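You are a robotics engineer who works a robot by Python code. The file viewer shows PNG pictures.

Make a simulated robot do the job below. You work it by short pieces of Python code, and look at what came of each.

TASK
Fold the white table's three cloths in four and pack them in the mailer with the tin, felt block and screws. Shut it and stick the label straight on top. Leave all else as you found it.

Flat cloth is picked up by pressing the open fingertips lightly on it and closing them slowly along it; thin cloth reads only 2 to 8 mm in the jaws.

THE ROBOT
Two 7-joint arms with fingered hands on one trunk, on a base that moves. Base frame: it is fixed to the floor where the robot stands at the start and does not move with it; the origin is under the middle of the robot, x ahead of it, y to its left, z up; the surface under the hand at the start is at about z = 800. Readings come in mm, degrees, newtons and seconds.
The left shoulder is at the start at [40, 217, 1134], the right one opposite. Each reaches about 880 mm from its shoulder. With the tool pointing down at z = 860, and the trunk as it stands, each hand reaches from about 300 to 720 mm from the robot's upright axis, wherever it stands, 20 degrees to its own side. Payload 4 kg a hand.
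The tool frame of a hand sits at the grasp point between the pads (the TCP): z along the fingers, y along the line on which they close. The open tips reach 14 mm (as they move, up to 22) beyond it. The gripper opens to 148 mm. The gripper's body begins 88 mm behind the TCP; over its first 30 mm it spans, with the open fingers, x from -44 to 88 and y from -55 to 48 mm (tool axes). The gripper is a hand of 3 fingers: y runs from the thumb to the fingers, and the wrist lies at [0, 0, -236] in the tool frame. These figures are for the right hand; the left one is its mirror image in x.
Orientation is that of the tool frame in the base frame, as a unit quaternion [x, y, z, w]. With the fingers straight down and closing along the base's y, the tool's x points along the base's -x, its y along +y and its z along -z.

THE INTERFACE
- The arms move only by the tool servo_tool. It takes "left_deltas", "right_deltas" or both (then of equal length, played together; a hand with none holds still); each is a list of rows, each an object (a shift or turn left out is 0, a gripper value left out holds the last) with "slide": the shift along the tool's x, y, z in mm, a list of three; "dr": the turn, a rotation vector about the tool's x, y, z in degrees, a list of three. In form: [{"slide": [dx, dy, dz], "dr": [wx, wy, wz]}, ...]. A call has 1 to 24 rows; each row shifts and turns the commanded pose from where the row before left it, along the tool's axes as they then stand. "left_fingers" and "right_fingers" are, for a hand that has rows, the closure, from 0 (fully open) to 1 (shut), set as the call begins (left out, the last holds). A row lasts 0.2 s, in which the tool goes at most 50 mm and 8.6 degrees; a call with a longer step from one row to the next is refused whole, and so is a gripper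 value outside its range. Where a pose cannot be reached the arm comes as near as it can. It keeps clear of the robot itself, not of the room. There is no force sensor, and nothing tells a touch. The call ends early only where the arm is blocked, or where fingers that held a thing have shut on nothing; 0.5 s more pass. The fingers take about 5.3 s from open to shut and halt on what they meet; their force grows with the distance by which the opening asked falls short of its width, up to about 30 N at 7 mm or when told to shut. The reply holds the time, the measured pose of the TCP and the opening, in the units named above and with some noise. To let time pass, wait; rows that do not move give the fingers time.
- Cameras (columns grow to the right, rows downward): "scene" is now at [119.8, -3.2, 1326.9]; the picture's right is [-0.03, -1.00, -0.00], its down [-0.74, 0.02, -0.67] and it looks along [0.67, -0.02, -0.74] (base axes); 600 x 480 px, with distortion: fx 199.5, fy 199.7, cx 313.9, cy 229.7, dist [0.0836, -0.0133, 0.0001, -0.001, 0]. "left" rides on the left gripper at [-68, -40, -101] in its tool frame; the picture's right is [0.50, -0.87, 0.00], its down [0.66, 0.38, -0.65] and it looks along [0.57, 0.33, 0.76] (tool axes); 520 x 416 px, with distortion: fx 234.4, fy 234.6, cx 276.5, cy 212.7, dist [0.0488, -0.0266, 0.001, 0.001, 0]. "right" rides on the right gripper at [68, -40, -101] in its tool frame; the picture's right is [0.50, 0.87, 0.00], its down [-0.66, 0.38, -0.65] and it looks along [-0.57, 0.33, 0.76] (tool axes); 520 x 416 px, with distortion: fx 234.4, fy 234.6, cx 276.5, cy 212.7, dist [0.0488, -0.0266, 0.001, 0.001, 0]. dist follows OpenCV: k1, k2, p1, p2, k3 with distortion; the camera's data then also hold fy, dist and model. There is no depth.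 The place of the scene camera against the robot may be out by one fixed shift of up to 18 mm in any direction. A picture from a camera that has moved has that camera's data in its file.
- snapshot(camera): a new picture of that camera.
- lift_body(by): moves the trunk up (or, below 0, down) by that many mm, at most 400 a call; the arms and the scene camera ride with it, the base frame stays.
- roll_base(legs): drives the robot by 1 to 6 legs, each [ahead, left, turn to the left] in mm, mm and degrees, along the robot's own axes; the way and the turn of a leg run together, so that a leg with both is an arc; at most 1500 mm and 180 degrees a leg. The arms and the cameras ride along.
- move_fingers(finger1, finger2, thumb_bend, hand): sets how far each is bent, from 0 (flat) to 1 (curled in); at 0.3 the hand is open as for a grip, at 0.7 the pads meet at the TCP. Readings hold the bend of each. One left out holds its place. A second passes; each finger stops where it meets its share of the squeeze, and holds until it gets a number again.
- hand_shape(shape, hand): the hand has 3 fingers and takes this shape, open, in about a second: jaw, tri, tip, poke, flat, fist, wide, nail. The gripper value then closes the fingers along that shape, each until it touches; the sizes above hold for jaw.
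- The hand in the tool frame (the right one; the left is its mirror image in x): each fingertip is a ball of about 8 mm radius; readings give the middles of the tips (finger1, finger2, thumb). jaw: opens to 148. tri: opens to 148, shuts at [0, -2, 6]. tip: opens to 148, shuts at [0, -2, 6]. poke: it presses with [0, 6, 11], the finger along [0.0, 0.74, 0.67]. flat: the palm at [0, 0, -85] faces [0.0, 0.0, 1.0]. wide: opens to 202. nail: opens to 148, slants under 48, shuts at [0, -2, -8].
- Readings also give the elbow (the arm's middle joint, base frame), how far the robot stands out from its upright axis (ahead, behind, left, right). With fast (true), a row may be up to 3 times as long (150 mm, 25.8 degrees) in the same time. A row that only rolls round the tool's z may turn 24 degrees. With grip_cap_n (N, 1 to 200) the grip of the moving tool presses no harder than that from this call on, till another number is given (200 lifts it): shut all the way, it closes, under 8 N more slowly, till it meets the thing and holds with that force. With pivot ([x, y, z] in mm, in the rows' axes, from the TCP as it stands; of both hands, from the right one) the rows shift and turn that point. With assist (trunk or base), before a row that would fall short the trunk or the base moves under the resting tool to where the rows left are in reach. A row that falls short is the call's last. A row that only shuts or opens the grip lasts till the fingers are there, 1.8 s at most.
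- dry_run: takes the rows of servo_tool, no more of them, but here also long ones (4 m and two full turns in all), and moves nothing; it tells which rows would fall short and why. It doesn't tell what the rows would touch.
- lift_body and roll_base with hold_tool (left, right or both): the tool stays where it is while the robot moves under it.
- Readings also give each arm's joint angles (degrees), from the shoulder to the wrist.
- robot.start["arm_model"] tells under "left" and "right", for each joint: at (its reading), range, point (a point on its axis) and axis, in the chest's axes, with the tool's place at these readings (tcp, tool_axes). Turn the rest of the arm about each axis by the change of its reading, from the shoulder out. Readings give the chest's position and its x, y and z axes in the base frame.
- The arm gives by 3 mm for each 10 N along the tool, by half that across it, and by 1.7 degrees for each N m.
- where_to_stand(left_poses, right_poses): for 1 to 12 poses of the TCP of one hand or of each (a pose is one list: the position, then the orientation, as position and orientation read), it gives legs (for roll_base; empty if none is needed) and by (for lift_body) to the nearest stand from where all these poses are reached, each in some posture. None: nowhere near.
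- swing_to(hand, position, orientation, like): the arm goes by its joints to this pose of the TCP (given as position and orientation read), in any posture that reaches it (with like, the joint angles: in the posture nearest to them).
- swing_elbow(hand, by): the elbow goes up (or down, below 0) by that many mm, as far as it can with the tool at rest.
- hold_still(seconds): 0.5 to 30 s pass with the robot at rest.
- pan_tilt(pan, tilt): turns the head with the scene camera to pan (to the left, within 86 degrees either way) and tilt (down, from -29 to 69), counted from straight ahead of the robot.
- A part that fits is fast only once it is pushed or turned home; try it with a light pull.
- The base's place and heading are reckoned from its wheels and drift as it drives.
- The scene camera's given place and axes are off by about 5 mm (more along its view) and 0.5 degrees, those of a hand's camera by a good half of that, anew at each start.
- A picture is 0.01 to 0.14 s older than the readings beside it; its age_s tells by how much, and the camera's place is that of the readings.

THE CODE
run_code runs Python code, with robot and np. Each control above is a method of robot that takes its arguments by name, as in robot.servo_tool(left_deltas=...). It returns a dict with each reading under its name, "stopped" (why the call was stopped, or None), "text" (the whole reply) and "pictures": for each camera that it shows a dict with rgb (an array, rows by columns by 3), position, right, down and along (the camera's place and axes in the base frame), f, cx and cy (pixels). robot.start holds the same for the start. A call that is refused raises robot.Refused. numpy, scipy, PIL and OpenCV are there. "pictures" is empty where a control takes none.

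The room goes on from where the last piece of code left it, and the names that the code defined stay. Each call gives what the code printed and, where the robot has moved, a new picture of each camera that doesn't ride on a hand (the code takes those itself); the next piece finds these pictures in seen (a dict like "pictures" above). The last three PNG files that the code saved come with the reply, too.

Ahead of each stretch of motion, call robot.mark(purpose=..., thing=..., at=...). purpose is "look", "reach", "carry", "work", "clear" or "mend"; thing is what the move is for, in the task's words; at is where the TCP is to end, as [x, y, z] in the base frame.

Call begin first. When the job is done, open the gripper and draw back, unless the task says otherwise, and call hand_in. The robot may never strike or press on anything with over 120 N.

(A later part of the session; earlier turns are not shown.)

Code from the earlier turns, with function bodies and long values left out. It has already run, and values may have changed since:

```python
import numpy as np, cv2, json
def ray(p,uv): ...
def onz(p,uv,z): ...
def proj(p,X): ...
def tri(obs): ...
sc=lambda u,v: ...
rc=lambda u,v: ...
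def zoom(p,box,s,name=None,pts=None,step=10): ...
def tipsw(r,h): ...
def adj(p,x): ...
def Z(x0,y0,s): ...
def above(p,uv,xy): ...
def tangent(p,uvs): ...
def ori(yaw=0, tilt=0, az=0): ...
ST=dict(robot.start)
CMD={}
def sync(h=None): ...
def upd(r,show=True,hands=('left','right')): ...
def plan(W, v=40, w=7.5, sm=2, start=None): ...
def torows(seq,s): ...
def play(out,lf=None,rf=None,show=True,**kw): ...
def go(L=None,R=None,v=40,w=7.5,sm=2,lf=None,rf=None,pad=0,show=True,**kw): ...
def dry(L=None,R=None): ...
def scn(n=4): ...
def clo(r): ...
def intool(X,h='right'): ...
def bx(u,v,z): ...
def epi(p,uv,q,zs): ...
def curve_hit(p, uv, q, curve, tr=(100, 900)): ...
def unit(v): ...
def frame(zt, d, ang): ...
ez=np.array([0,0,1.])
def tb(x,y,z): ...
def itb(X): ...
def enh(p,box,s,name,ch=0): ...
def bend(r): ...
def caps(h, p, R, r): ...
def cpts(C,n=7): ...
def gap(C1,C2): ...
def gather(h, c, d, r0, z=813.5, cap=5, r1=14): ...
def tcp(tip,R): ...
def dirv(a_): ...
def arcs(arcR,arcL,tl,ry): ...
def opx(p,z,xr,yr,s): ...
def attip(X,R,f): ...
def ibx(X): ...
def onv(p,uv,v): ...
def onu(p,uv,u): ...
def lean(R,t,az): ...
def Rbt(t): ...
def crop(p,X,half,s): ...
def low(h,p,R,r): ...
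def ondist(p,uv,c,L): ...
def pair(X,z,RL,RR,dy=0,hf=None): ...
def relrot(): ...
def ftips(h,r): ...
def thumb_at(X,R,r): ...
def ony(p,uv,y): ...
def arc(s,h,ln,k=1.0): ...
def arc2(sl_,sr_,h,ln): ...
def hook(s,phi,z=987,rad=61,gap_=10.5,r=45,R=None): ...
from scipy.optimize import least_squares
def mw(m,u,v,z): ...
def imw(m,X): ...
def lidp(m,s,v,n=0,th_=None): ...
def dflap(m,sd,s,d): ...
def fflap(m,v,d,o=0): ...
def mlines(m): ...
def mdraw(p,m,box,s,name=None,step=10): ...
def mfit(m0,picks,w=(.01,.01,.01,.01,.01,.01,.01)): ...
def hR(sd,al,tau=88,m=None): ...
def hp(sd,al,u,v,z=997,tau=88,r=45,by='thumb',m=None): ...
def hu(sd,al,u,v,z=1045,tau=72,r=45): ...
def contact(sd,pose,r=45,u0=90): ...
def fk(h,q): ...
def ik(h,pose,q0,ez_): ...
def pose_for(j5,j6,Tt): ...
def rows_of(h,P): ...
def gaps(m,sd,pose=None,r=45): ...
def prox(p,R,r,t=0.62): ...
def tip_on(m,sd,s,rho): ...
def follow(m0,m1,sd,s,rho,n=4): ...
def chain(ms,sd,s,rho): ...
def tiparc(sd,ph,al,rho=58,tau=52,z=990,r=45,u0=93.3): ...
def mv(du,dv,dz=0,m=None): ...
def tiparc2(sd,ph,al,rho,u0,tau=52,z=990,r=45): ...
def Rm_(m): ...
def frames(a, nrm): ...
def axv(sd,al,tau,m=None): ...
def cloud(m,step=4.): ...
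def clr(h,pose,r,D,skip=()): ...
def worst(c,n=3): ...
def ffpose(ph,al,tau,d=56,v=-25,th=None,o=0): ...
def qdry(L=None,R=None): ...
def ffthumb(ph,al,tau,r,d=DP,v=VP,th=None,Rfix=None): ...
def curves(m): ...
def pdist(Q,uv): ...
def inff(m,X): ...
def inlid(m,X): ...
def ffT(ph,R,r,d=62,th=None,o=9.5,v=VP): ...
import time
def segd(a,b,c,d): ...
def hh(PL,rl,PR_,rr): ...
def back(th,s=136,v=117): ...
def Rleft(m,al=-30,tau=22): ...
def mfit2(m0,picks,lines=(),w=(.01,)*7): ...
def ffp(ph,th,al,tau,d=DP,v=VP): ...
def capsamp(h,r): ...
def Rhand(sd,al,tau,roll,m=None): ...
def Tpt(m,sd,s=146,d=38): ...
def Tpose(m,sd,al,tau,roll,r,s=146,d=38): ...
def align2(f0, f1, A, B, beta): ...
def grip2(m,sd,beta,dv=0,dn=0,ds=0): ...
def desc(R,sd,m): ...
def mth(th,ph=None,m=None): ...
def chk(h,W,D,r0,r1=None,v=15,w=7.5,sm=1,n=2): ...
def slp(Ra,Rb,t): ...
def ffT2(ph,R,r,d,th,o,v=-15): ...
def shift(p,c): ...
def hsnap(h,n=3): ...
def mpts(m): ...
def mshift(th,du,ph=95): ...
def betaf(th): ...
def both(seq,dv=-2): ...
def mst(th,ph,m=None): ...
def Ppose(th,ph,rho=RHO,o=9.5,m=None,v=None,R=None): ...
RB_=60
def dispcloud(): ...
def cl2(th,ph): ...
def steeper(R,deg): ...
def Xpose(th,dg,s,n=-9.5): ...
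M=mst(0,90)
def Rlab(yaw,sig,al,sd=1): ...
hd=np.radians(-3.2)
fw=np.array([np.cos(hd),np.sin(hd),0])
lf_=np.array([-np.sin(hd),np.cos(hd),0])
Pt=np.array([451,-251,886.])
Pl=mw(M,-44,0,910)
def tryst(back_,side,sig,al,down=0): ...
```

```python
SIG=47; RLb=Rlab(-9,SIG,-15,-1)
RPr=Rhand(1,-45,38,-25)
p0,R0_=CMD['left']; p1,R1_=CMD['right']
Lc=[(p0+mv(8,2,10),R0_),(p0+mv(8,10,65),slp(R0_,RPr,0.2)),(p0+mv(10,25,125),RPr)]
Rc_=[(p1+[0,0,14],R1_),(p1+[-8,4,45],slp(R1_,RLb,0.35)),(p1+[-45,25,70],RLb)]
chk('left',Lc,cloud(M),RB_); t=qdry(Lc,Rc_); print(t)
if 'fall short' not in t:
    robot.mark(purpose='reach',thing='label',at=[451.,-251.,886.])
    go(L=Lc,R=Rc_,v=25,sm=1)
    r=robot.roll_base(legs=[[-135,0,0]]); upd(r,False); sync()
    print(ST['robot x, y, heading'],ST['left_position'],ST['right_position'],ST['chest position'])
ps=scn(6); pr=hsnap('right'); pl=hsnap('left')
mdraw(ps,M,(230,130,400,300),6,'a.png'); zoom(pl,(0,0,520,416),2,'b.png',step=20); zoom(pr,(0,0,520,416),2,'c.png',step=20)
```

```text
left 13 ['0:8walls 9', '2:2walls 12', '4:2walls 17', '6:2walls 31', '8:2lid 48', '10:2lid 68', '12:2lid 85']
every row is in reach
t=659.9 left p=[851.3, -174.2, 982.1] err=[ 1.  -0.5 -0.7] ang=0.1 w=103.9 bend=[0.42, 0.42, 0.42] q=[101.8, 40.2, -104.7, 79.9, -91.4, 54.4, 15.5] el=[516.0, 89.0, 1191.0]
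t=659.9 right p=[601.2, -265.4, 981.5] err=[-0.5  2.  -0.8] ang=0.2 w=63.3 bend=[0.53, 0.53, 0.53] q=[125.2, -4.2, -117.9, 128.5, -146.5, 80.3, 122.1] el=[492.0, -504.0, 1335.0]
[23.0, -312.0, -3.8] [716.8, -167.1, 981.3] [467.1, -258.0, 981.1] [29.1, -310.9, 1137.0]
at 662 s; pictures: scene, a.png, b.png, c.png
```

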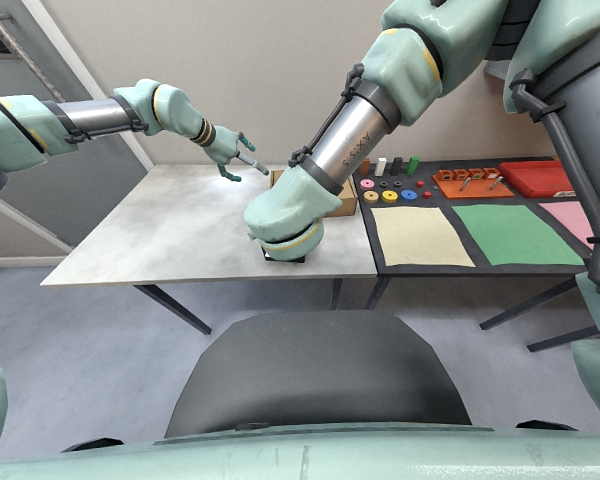

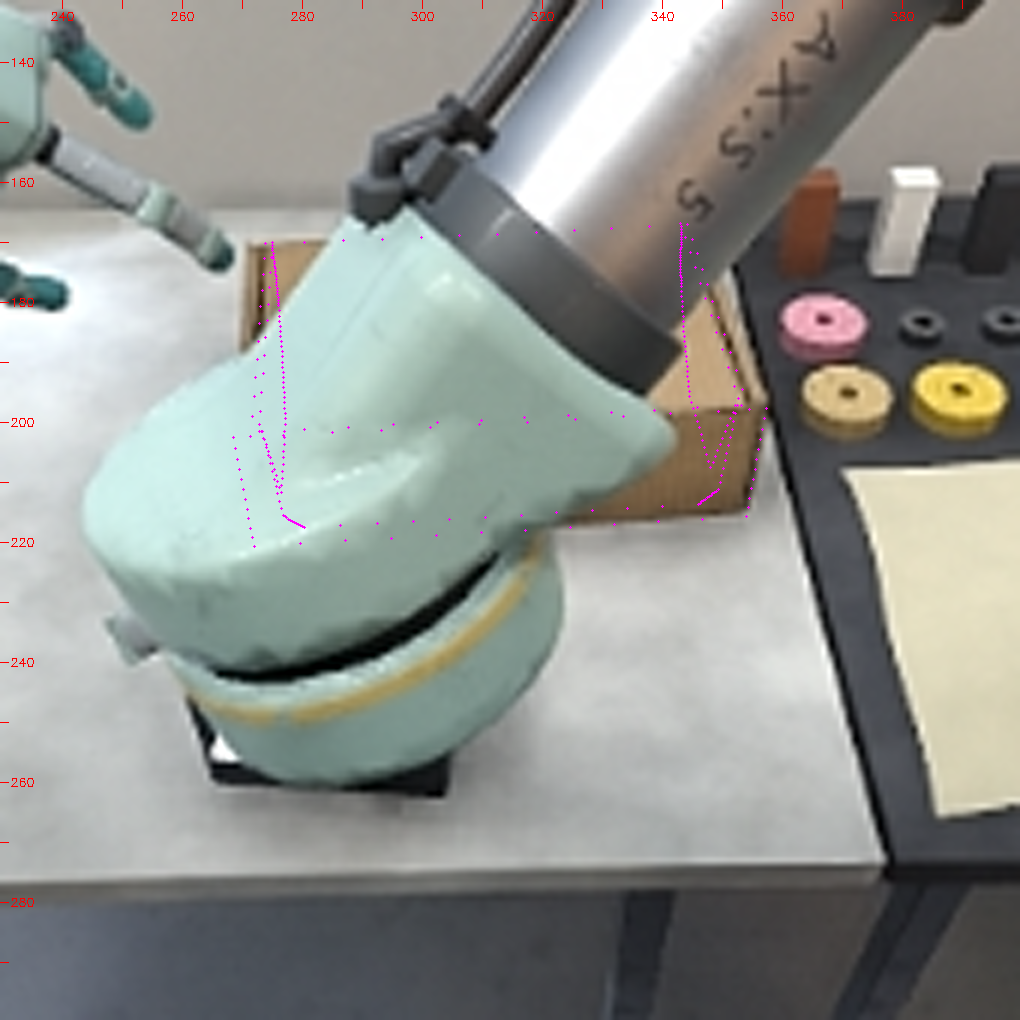

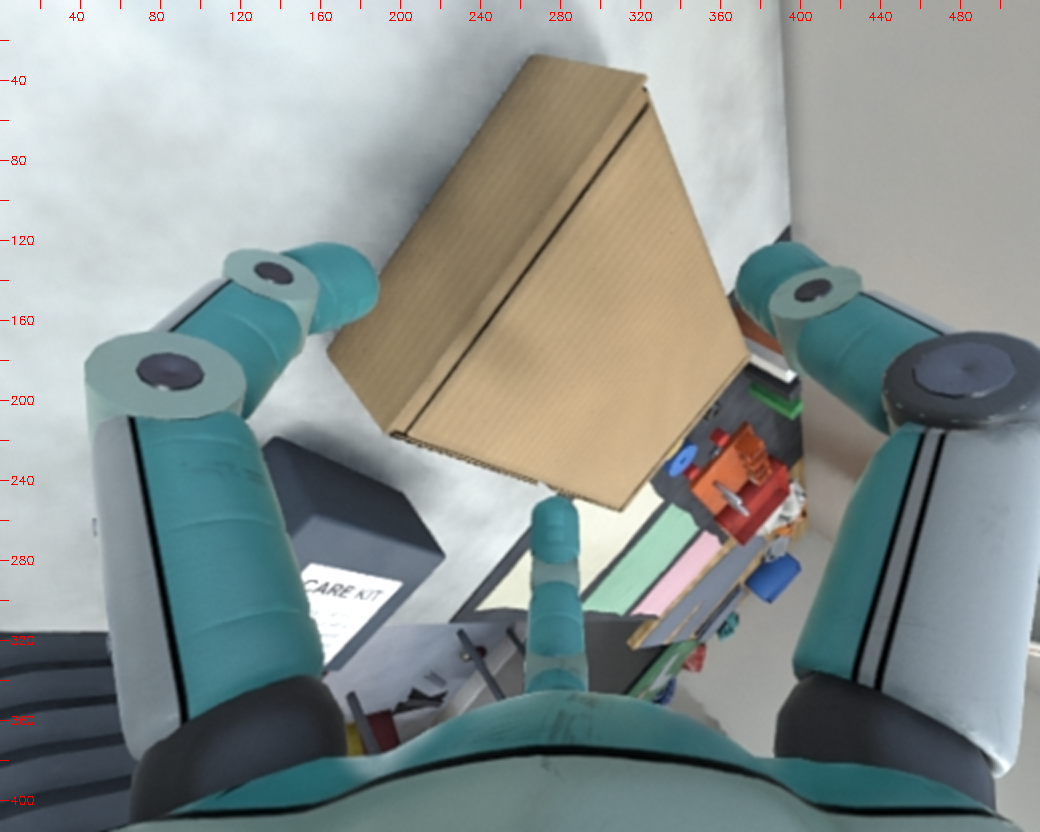

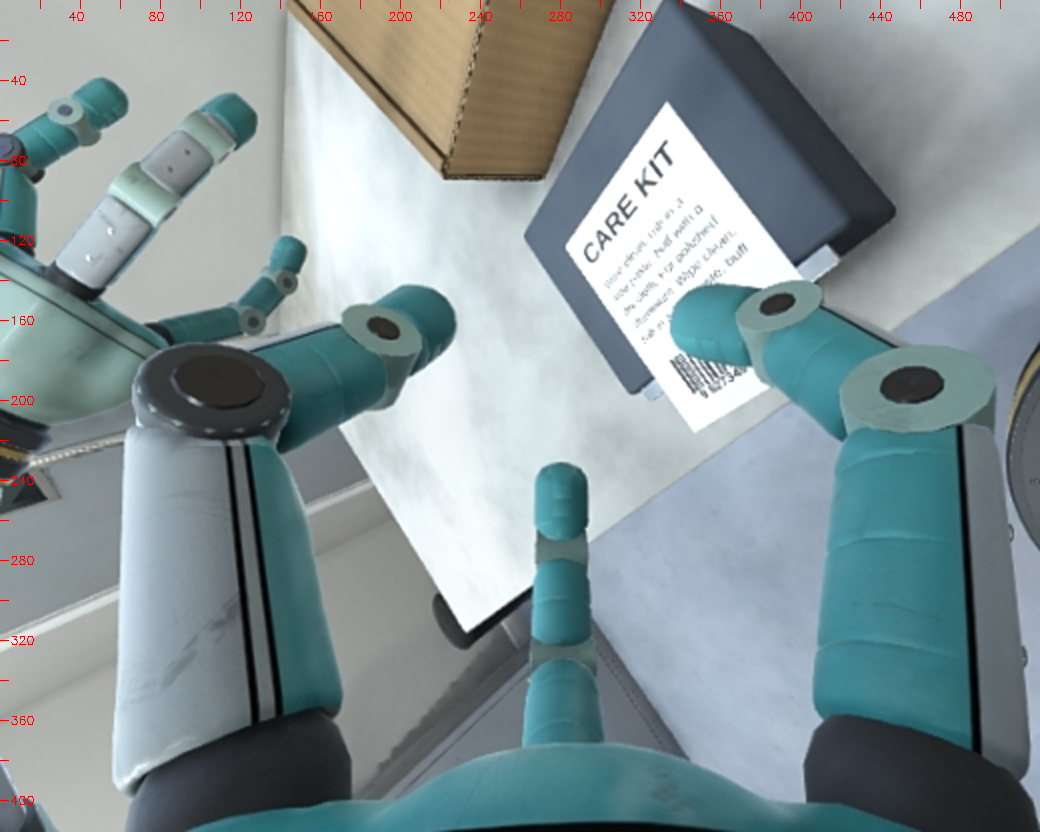

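```python
zoom(pr,(255,30,445,230),5,'c.png'); zoom(pl,(130,250,230,340),9,'b.png')
print(tri([(pr,(283,123)),(pl,(156,282))]),tri([(pr,(333.3,51)),(pl,(201,291))]))
for z in (872,876,880): print(z,onz(pr,[(283,123),(333.3,51),(348,216),(385,195.5)],z).round(1).tolist())
def boxfit(m0,obs):
    def res(x):
        m=m0.copy(); m[:3]=x; return np.concatenate([proj(p,mw(m,*P)[None])[0]-np.array(uv) for p,P,uv in obs])
    s=least_squares(res,m0[:3],loss='soft_l1'); print(s.x.round(1),s.fun.round(1)); m=m0.copy(); m[:3]=s.x; return m
M2=boxfit(M,[(pl,(-97.5,149.5,884.5),(195,217)),(pl,(-97.5,149.5,800),(163.5,176)),(pl,(94,149.5,800),(267,28)),(pl,(94,149.5,884.5),(323,38)),(pl,(-97.5,-149.5,884.5),(310,256)),(pl,(94,-149.5,884.5),(375,179)),(pr,(-97.5,149.5,884.5),(222,89.5)),(pr,(-97.5,149.5,800),(272,90))])
```

```text
(array([ 559.1, -228.7,  875.8]), [[-0.3, -1.9], [-1.8, 0.8]]) (array([ 546.6, -301.7,  875.4]), [[-0.4, -2.4], [-1.2, 0.4]])
872 [[560.4, -225.2, 872.0], [547.4, -300.0, 872.0], [446.9, -205.7, 872.0], [438.7, -245.8, 872.0]]
876 [[557.7, -227.6, 876.0], [545.0, -300.9, 876.0], [446.6, -208.5, 876.0], [438.5, -247.8, 876.0]]
880 [[555.1, -229.9, 880.0], [542.6, -301.7, 880.0], [446.2, -211.2, 880.0], [438.3, -249.7, 880.0]]
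[ 747.9 -358.8    0. ] [-1.5 -1.4 -1.1 -2.1 -2.6 -0.2 -0.6  2.1  1.4  0.1  0.2  0.4 -1.1 -4.8  0.3 -3.5]
at 662 s; pictures: c.png, b.png
```

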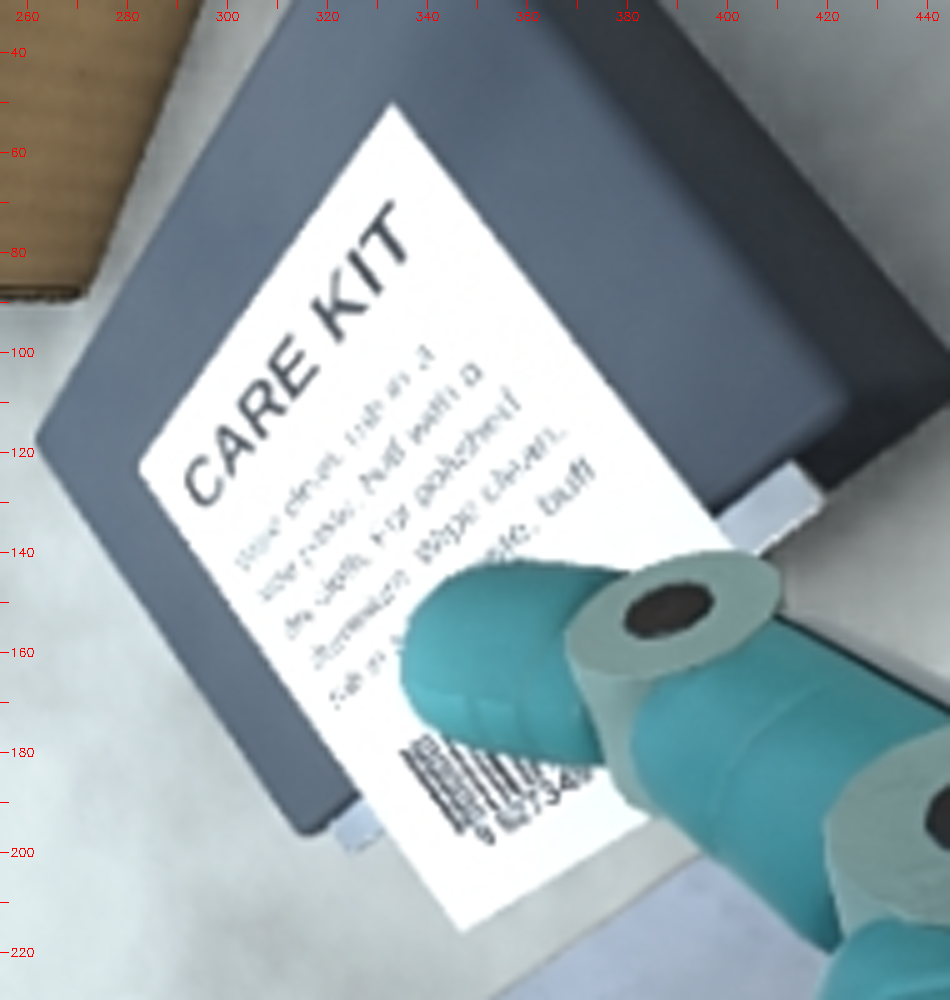

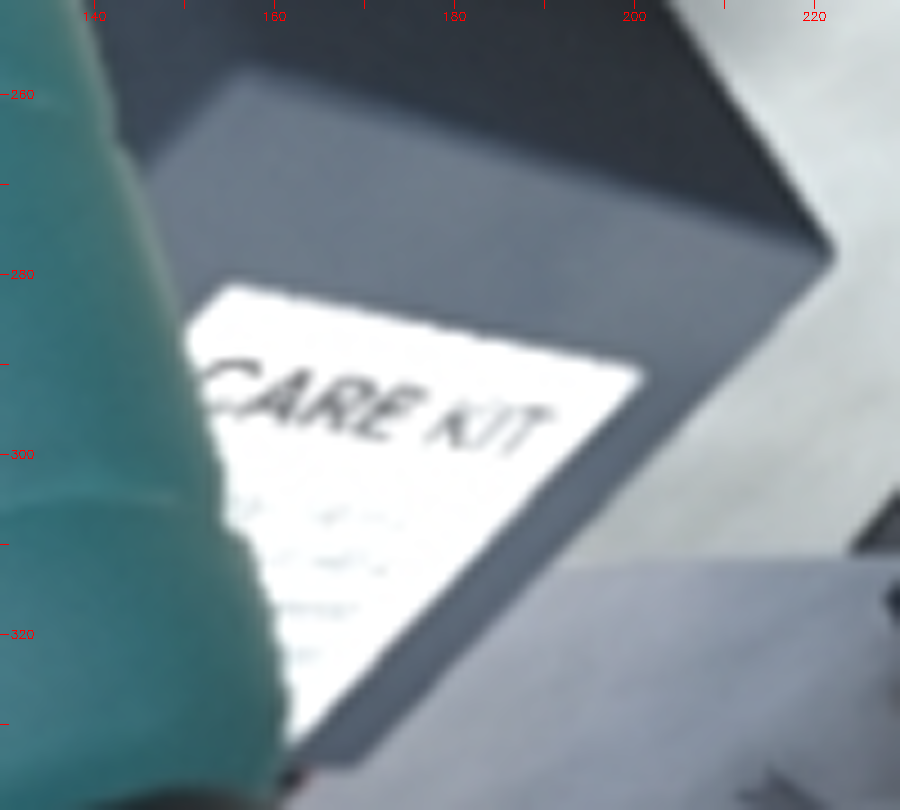

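```python
M=M2.copy(); pr0=pr
print(onz(pr,[(413,122),(419,129),(423,110),(325,200),(315,196)],875).round(1))
LY=-9.8; eL=np.array([np.cos(np.radians(LY)),np.sin(np.radians(LY)),0]); NL=np.array([440.2,-245.3,876.])
print([round(float((x-NL)@eL),1) for x in onz(pr,[(413,122),(419,129),(423,110),(325,200),(315,196)],875)])
RLb=Rlab(LY,SIG,-14,-1)
OFFR=np.array([0.,0.,0.])   # CMD was re-synced to the measured pose after the roll
def LP(a,z,R=None): 
    R=RLb if R is None else R
    return (attip(NL+a*eL+np.array([0,0,z-876.]),R,[0,-2,6])+OFFR,R)
W=[LP(-8,935),LP(-18,895),LP(-14,879)]; W2=[LP(0,878),LP(16,878),LP(16.5,885)]
t=qdry(R=W+W2); print(t)
if 'fall short' not in t: go(R=W,v=16,sm=1,rf=clo(24))
pr=hsnap('right'); print(tipsw(ST,'right').round(1))
C4=np.array([NL+a*eL+b*np.cross(ez,eL) for a,b in ((0,37.1),(0,-37.1),(113,37.1),(113,-37.1),(26,37.1),(26,-37.1))])
zoom(pr,(0,0,520,416),2,'c.png',pts=proj(pr,C4),step=20)
```

```text
[[ 463.2 -298.3  875. ]
 [ 456.9 -297.3  875. ]
 [ 463.8 -306.9  875. ]
 [ 473.4 -200.9  875. ]
 [ 484.  -195.1  875. ]]
[31.6, 25.3, 33.8, 25.1, 34.6]
every row is in reach
t=664.1 right p=[419.9, -242.8, 882.0] err=[-0.9  0.6  0.1] ang=0.1 w=33.2 bend=[0.61, 0.62, 0.61] q=[114.6, -18.6, -126.3, 129.6, -160.3, 92.1, 136.0] el=[372.9, -411.0, 1262.0]
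[[ 415.5 -261.5  865.9]
 [ 414.9 -220.2  873.8]
 [ 441.2 -245.2  894.4]]
at 664 s; pictures: scene, c.png
```

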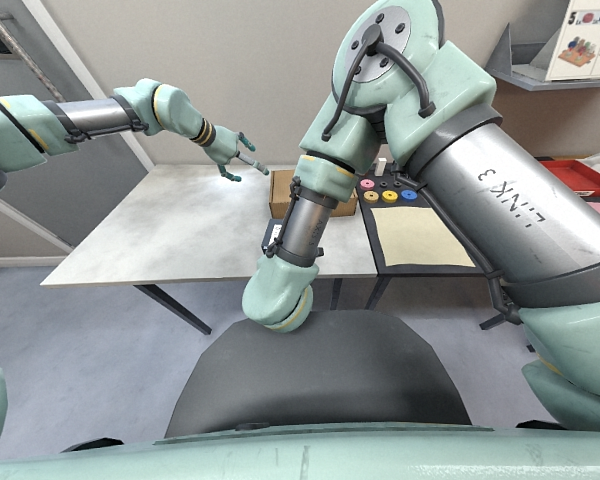

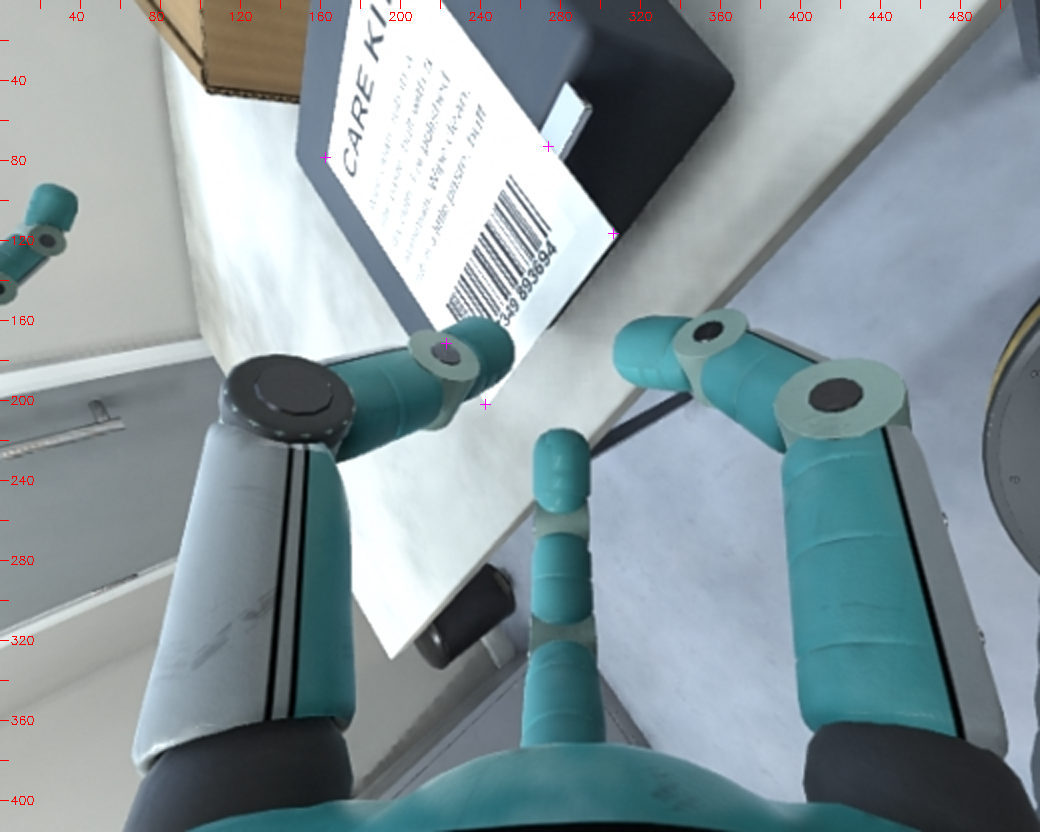

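```python
W2=[LP(-5,874),LP(12,874),LP(16,878),LP(16.5,884)]
t=qdry(R=W2); print(t)
if 'fall short' not in t: go(R=W2,v=6,sm=1)
pr=hsnap('right'); pl=hsnap('left'); print(tipsw(ST,'right').round(1))
zoom(pr,(0,0,520,416),2,'c.png',pts=proj(pr,C4),step=20); zoom(pl,(60,200,260,380),5,'b.png')
```

```text
every row is in reach
t=666.1 right p=[450.2, -248.9, 886.6] err=[-0.7 -0.3 -0.3] ang=0.1 w=33.2 bend=[0.61, 0.62, 0.61] q=[114.7, -14.7, -127.7, 126.5, -159.5, 86.9, 133.2] el=[379.0, -435.0, 1267.0]
[[ 445.8 -267.7  870.5]
 [ 445.2 -226.3  878.4]
 [ 471.5 -251.3  899. ]]
at 666 s; pictures: scene, c.png, b.png
```

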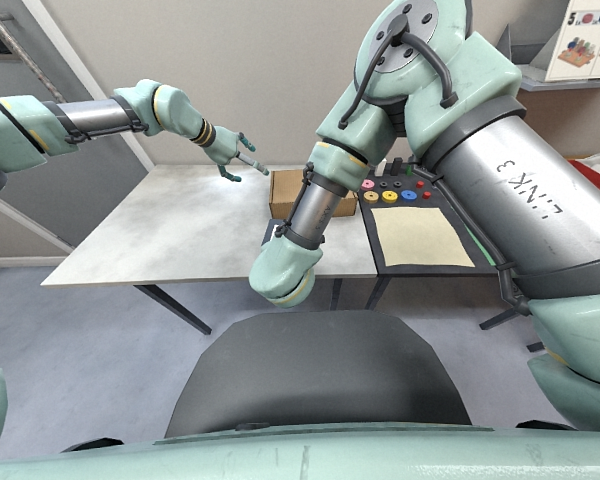

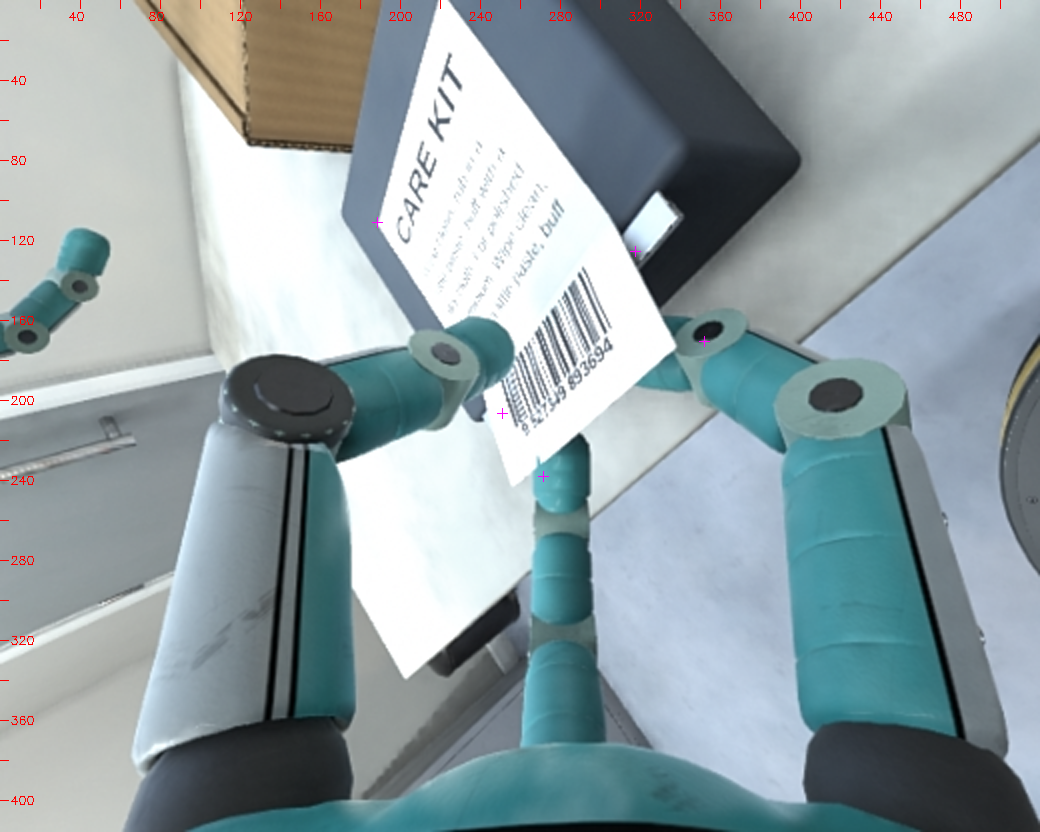

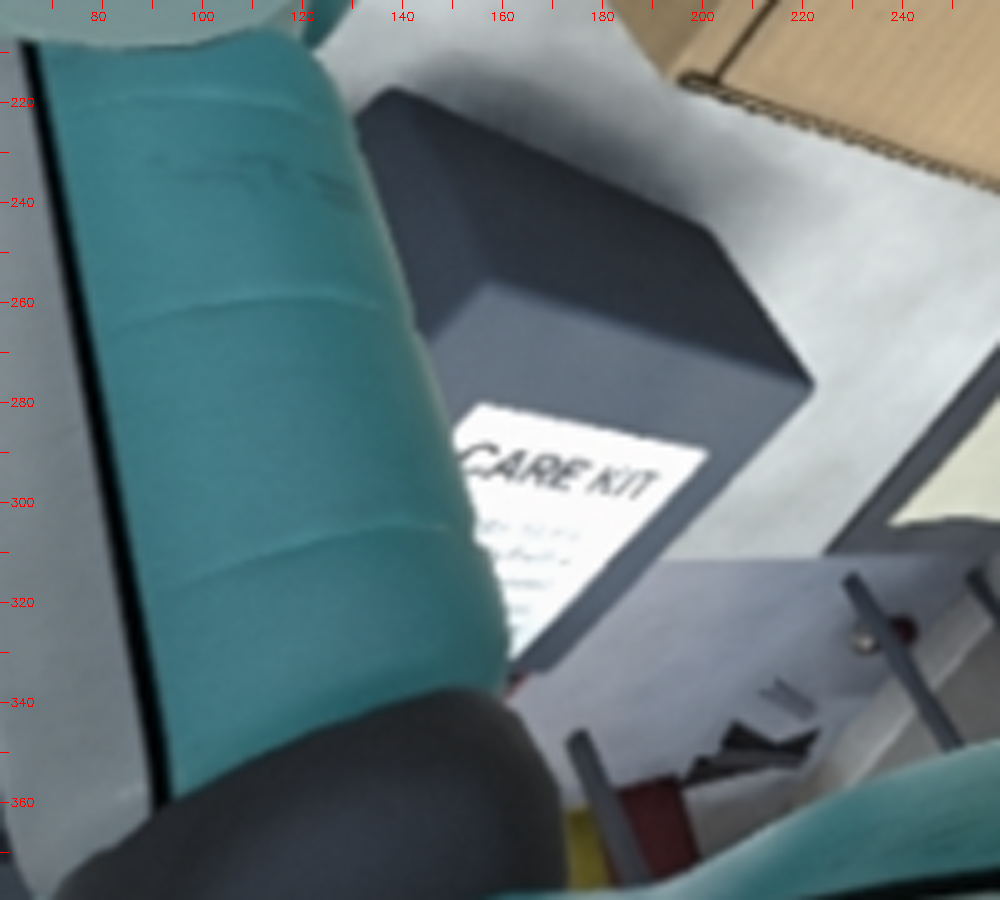

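```python
go(R=[LP(19.5,890)],v=3,rf=1.0,grip_cap_n=8,pad=9)
pr=hsnap('right'); print(tipsw(ST,'right').round(1),ST['right_fingertips'])
zoom(pr,(100,0,420,300),3,'c.png',pts=proj(pr,C4),step=20)
```

```text
t=670.6 right p=[453.4, -249.3, 893.3] err=[-0.4 -0.2  0.4] ang=0.1 w=1.4 bend=[0.71, 0.7, 0.69] q=[115.4, -13.9, -126.9, 126.5, -158.6, 86.3, 132.3] el=[379.0, -440.0, 1272.0]
[[ 455.8 -253.5  886.7]
 [ 454.9 -241.4  889.4]
 [ 464.7 -249.9  895.6]] [[5.3, 2.2, 5.8], [-7.1, 2.6, 4.8], [0.2, -9.8, 6.1]]
at 671 s; pictures: scene, c.png
```

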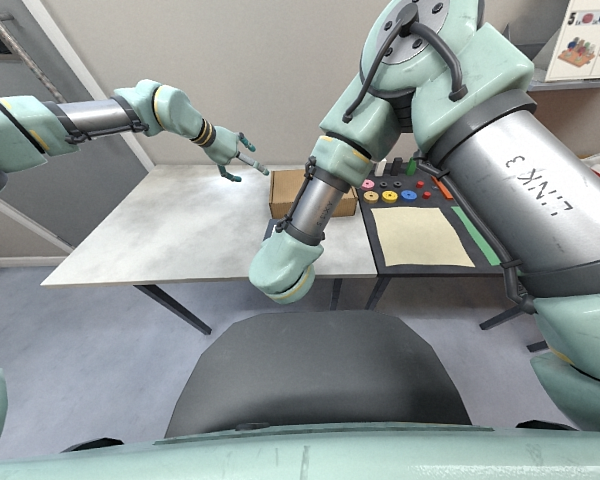

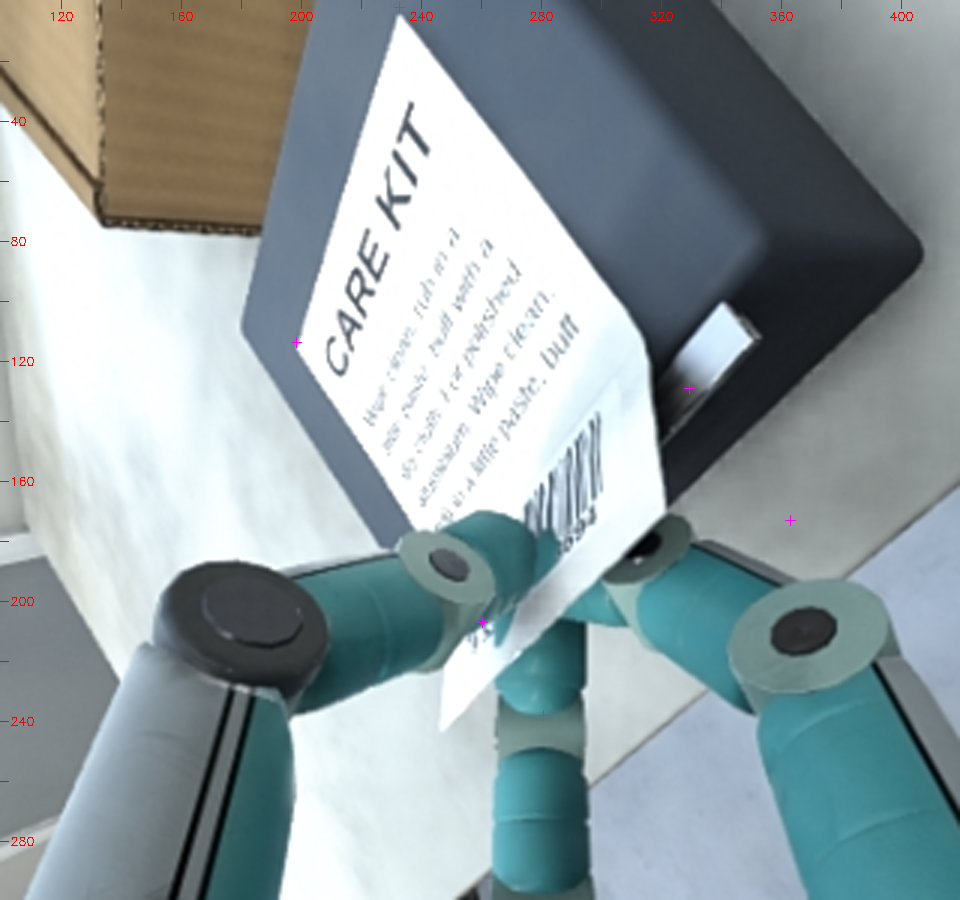

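```python
robot.mark(purpose='work',thing='label',at=list(map(float,LP(44,975)[0])))
go(R=[LP(24,902),LP(33,923)],v=5,sm=1)
pr=hsnap('right'); pl=hsnap('left'); print(ST['right_fingertips'])
zoom(pr,(100,0,420,300),3,'c.png',pts=proj(pr,C4),step=20); zoom(pl,(60,200,260,380),5,'b.png')
```

```text
t=672.8 right p=[466.3, -251.5, 926.3] err=[-0.8 -0.1  0.4] ang=0.2 w=1.4 bend=[0.71, 0.7, 0.69] q=[119.6, -10.3, -123.9, 126.2, -153.2, 82.5, 128.6] el=[371.0, -460.0, 1299.0]
[[5.3, 2.2, 5.8], [-7.1, 2.6, 4.8], [0.2, -9.8, 6.1]]
at 673 s; pictures: scene, c.png, b.png
```

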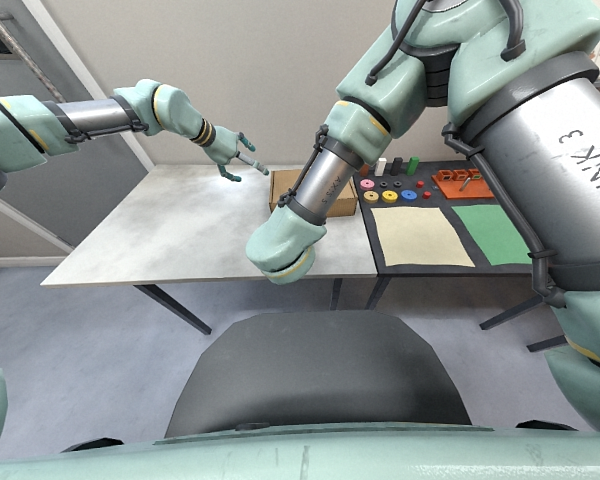

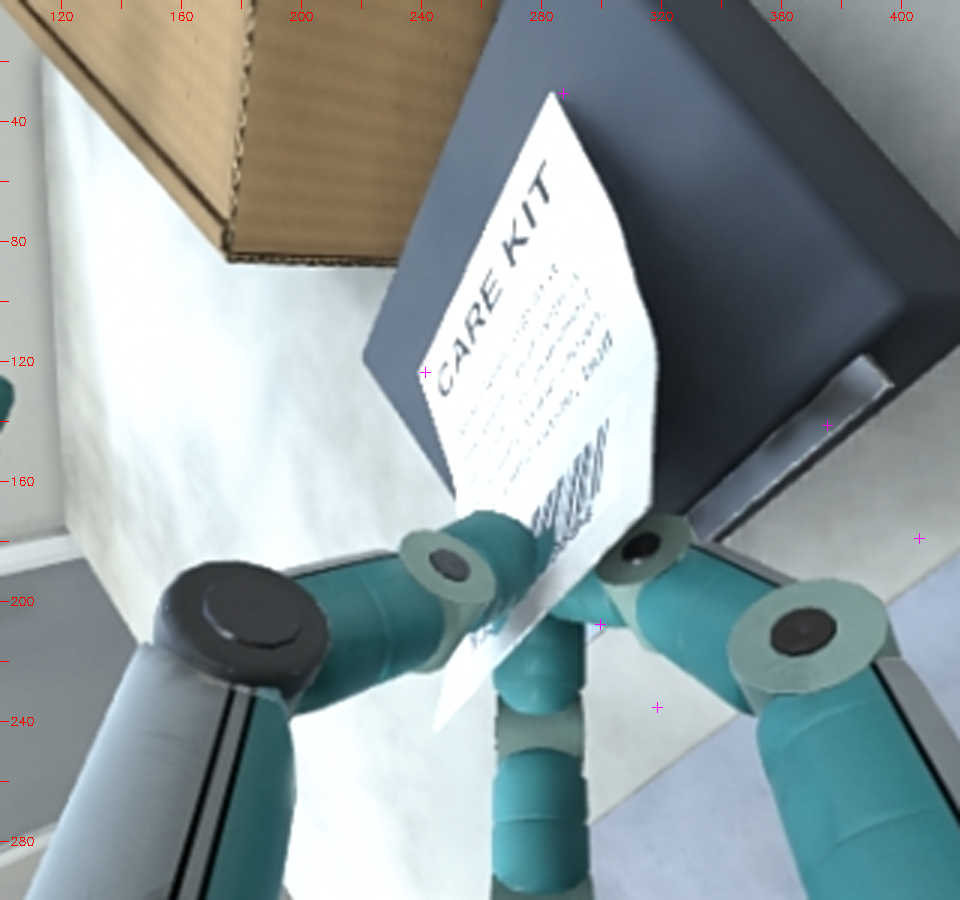

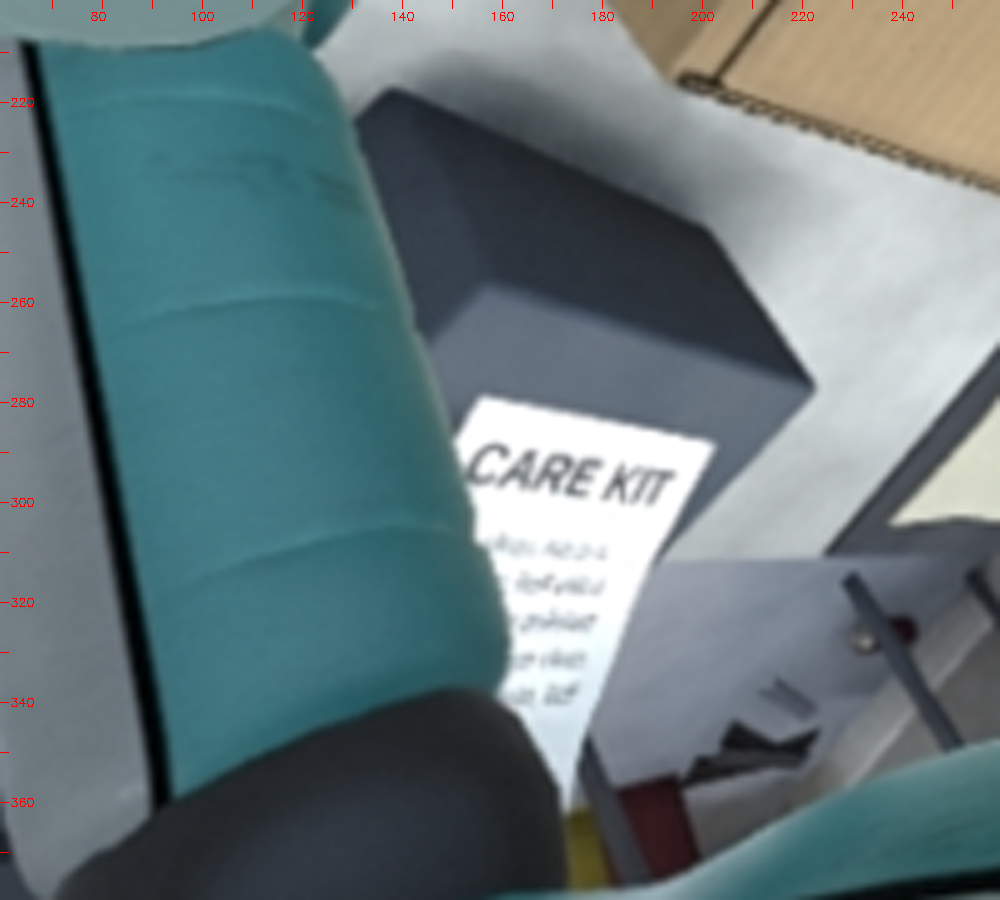

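```python
RL2=Rlab(M[2],SIG,-14,-1)
def BP(u,v,z,R=None):
    R=RL2 if R is None else R
    return (attip(mw(M,u,v,z),R,[0,-2,6]),R)
W=[LP(40,955),LP(60,1000),BP(-130,45,1008,slp(RLb,RL2,0.6)),BP(-25,0,1002)]
t=qdry(R=W); print(t)
if 'fall short' not in t:
    robot.mark(purpose='carry',thing='label',at=list(map(float,BP(-36,0,915)[0])))
    go(R=W,v=22,sm=1)
time.sleep(1.0)
ps=scn(6); pr=hsnap('right'); pl=hsnap('left'); print(ST['right_fingertips'])
zoom(pr,(0,0,520,416),2,'c.png',step=20); zoom(pl,(200,100,520,416),3,'b.png',step=20); zoom(ps,(230,110,400,290),5,'a.png')
```

```text
every row is in reach
t=676.5 right p=[716.6, -361.0, 1005.9] err=[-0.9 -0.7  1. ] ang=0.5 w=1.4 bend=[0.71, 0.7, 0.69] q=[116.0, 13.0, -127.1, 85.1, -114.3, 38.2, 69.8] el=[378.0, -610.0, 1280.0]
[[5.3, 2.2, 5.8], [-7.1, 2.6, 4.8], [0.2, -9.8, 6.1]]
at 677 s; pictures: scene, c.png, b.png, a.png
```

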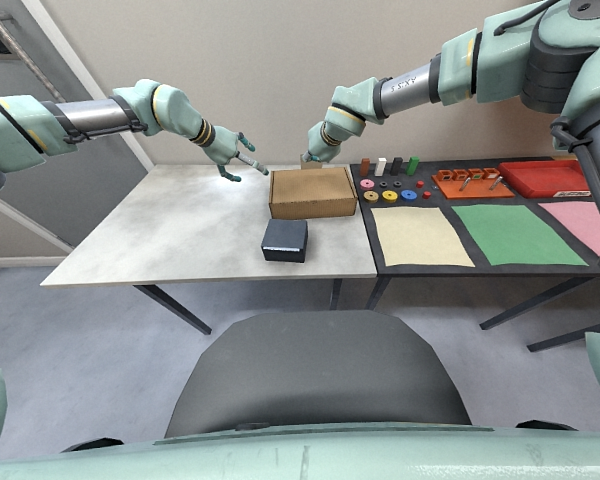

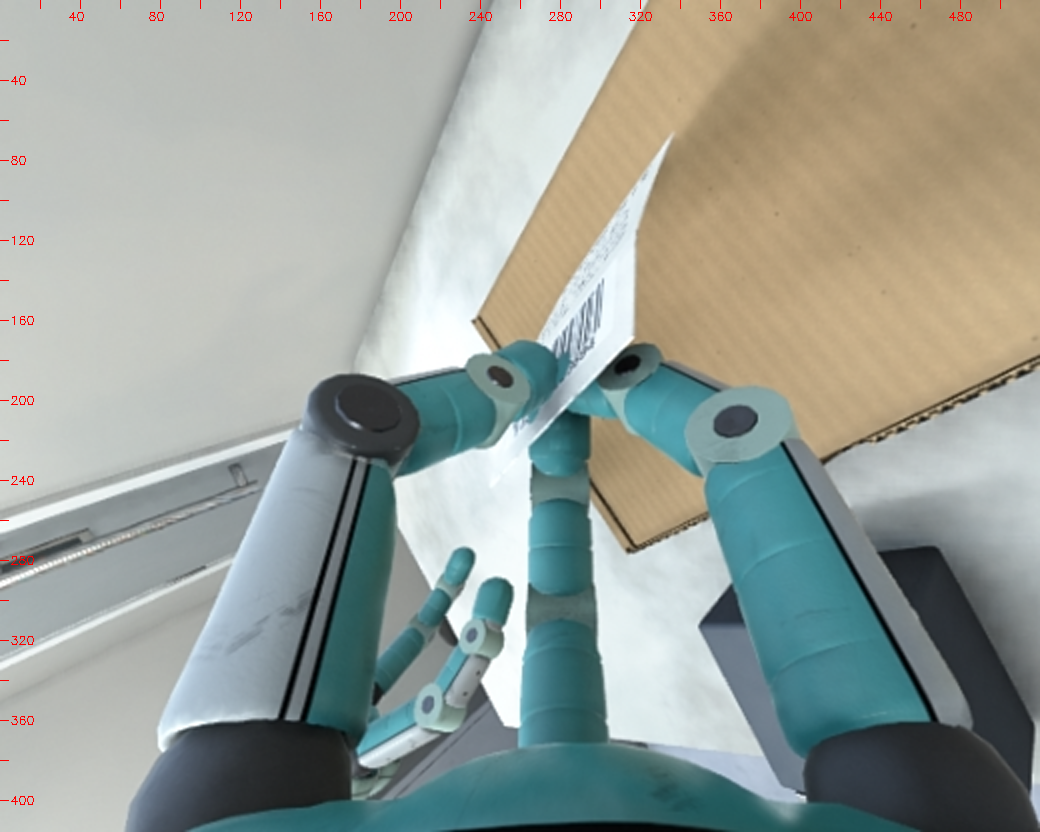

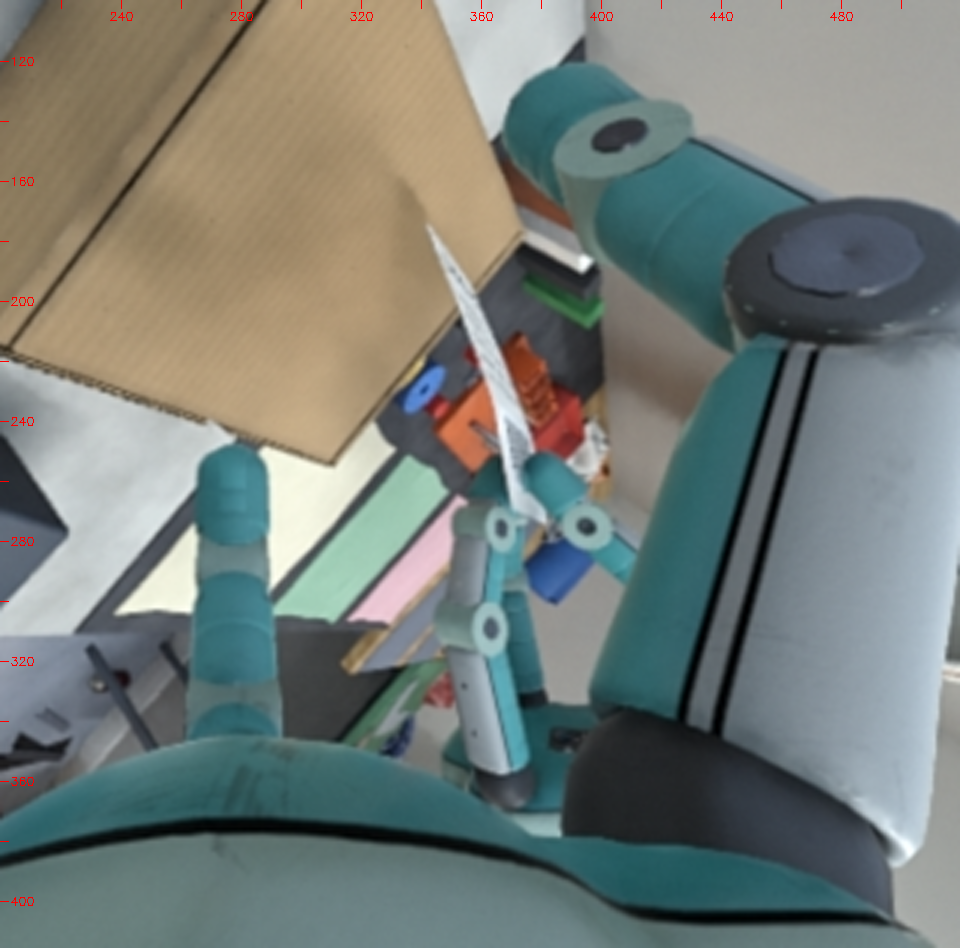

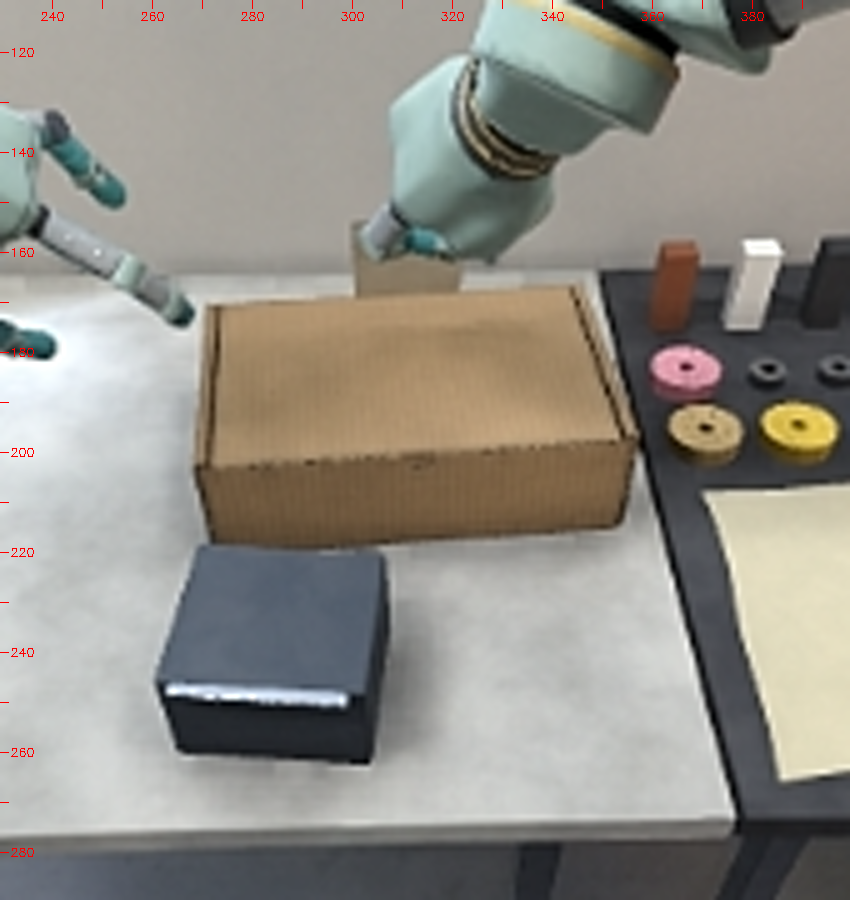

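```python
zoom(pr,(230,50,360,255),5,'c.png'); zoom(pl,(320,160,410,290),8,'b.png'); 
q=dict(ps); im=ps['rgb'].astype(float); q['rgb']=np.clip((im-90)*2.2,0,255).astype(np.uint8); zoom(q,(290,140,340,180),18,'a.png',step=5)
```

```text
at 677 s; pictures: c.png, b.png, a.png
```

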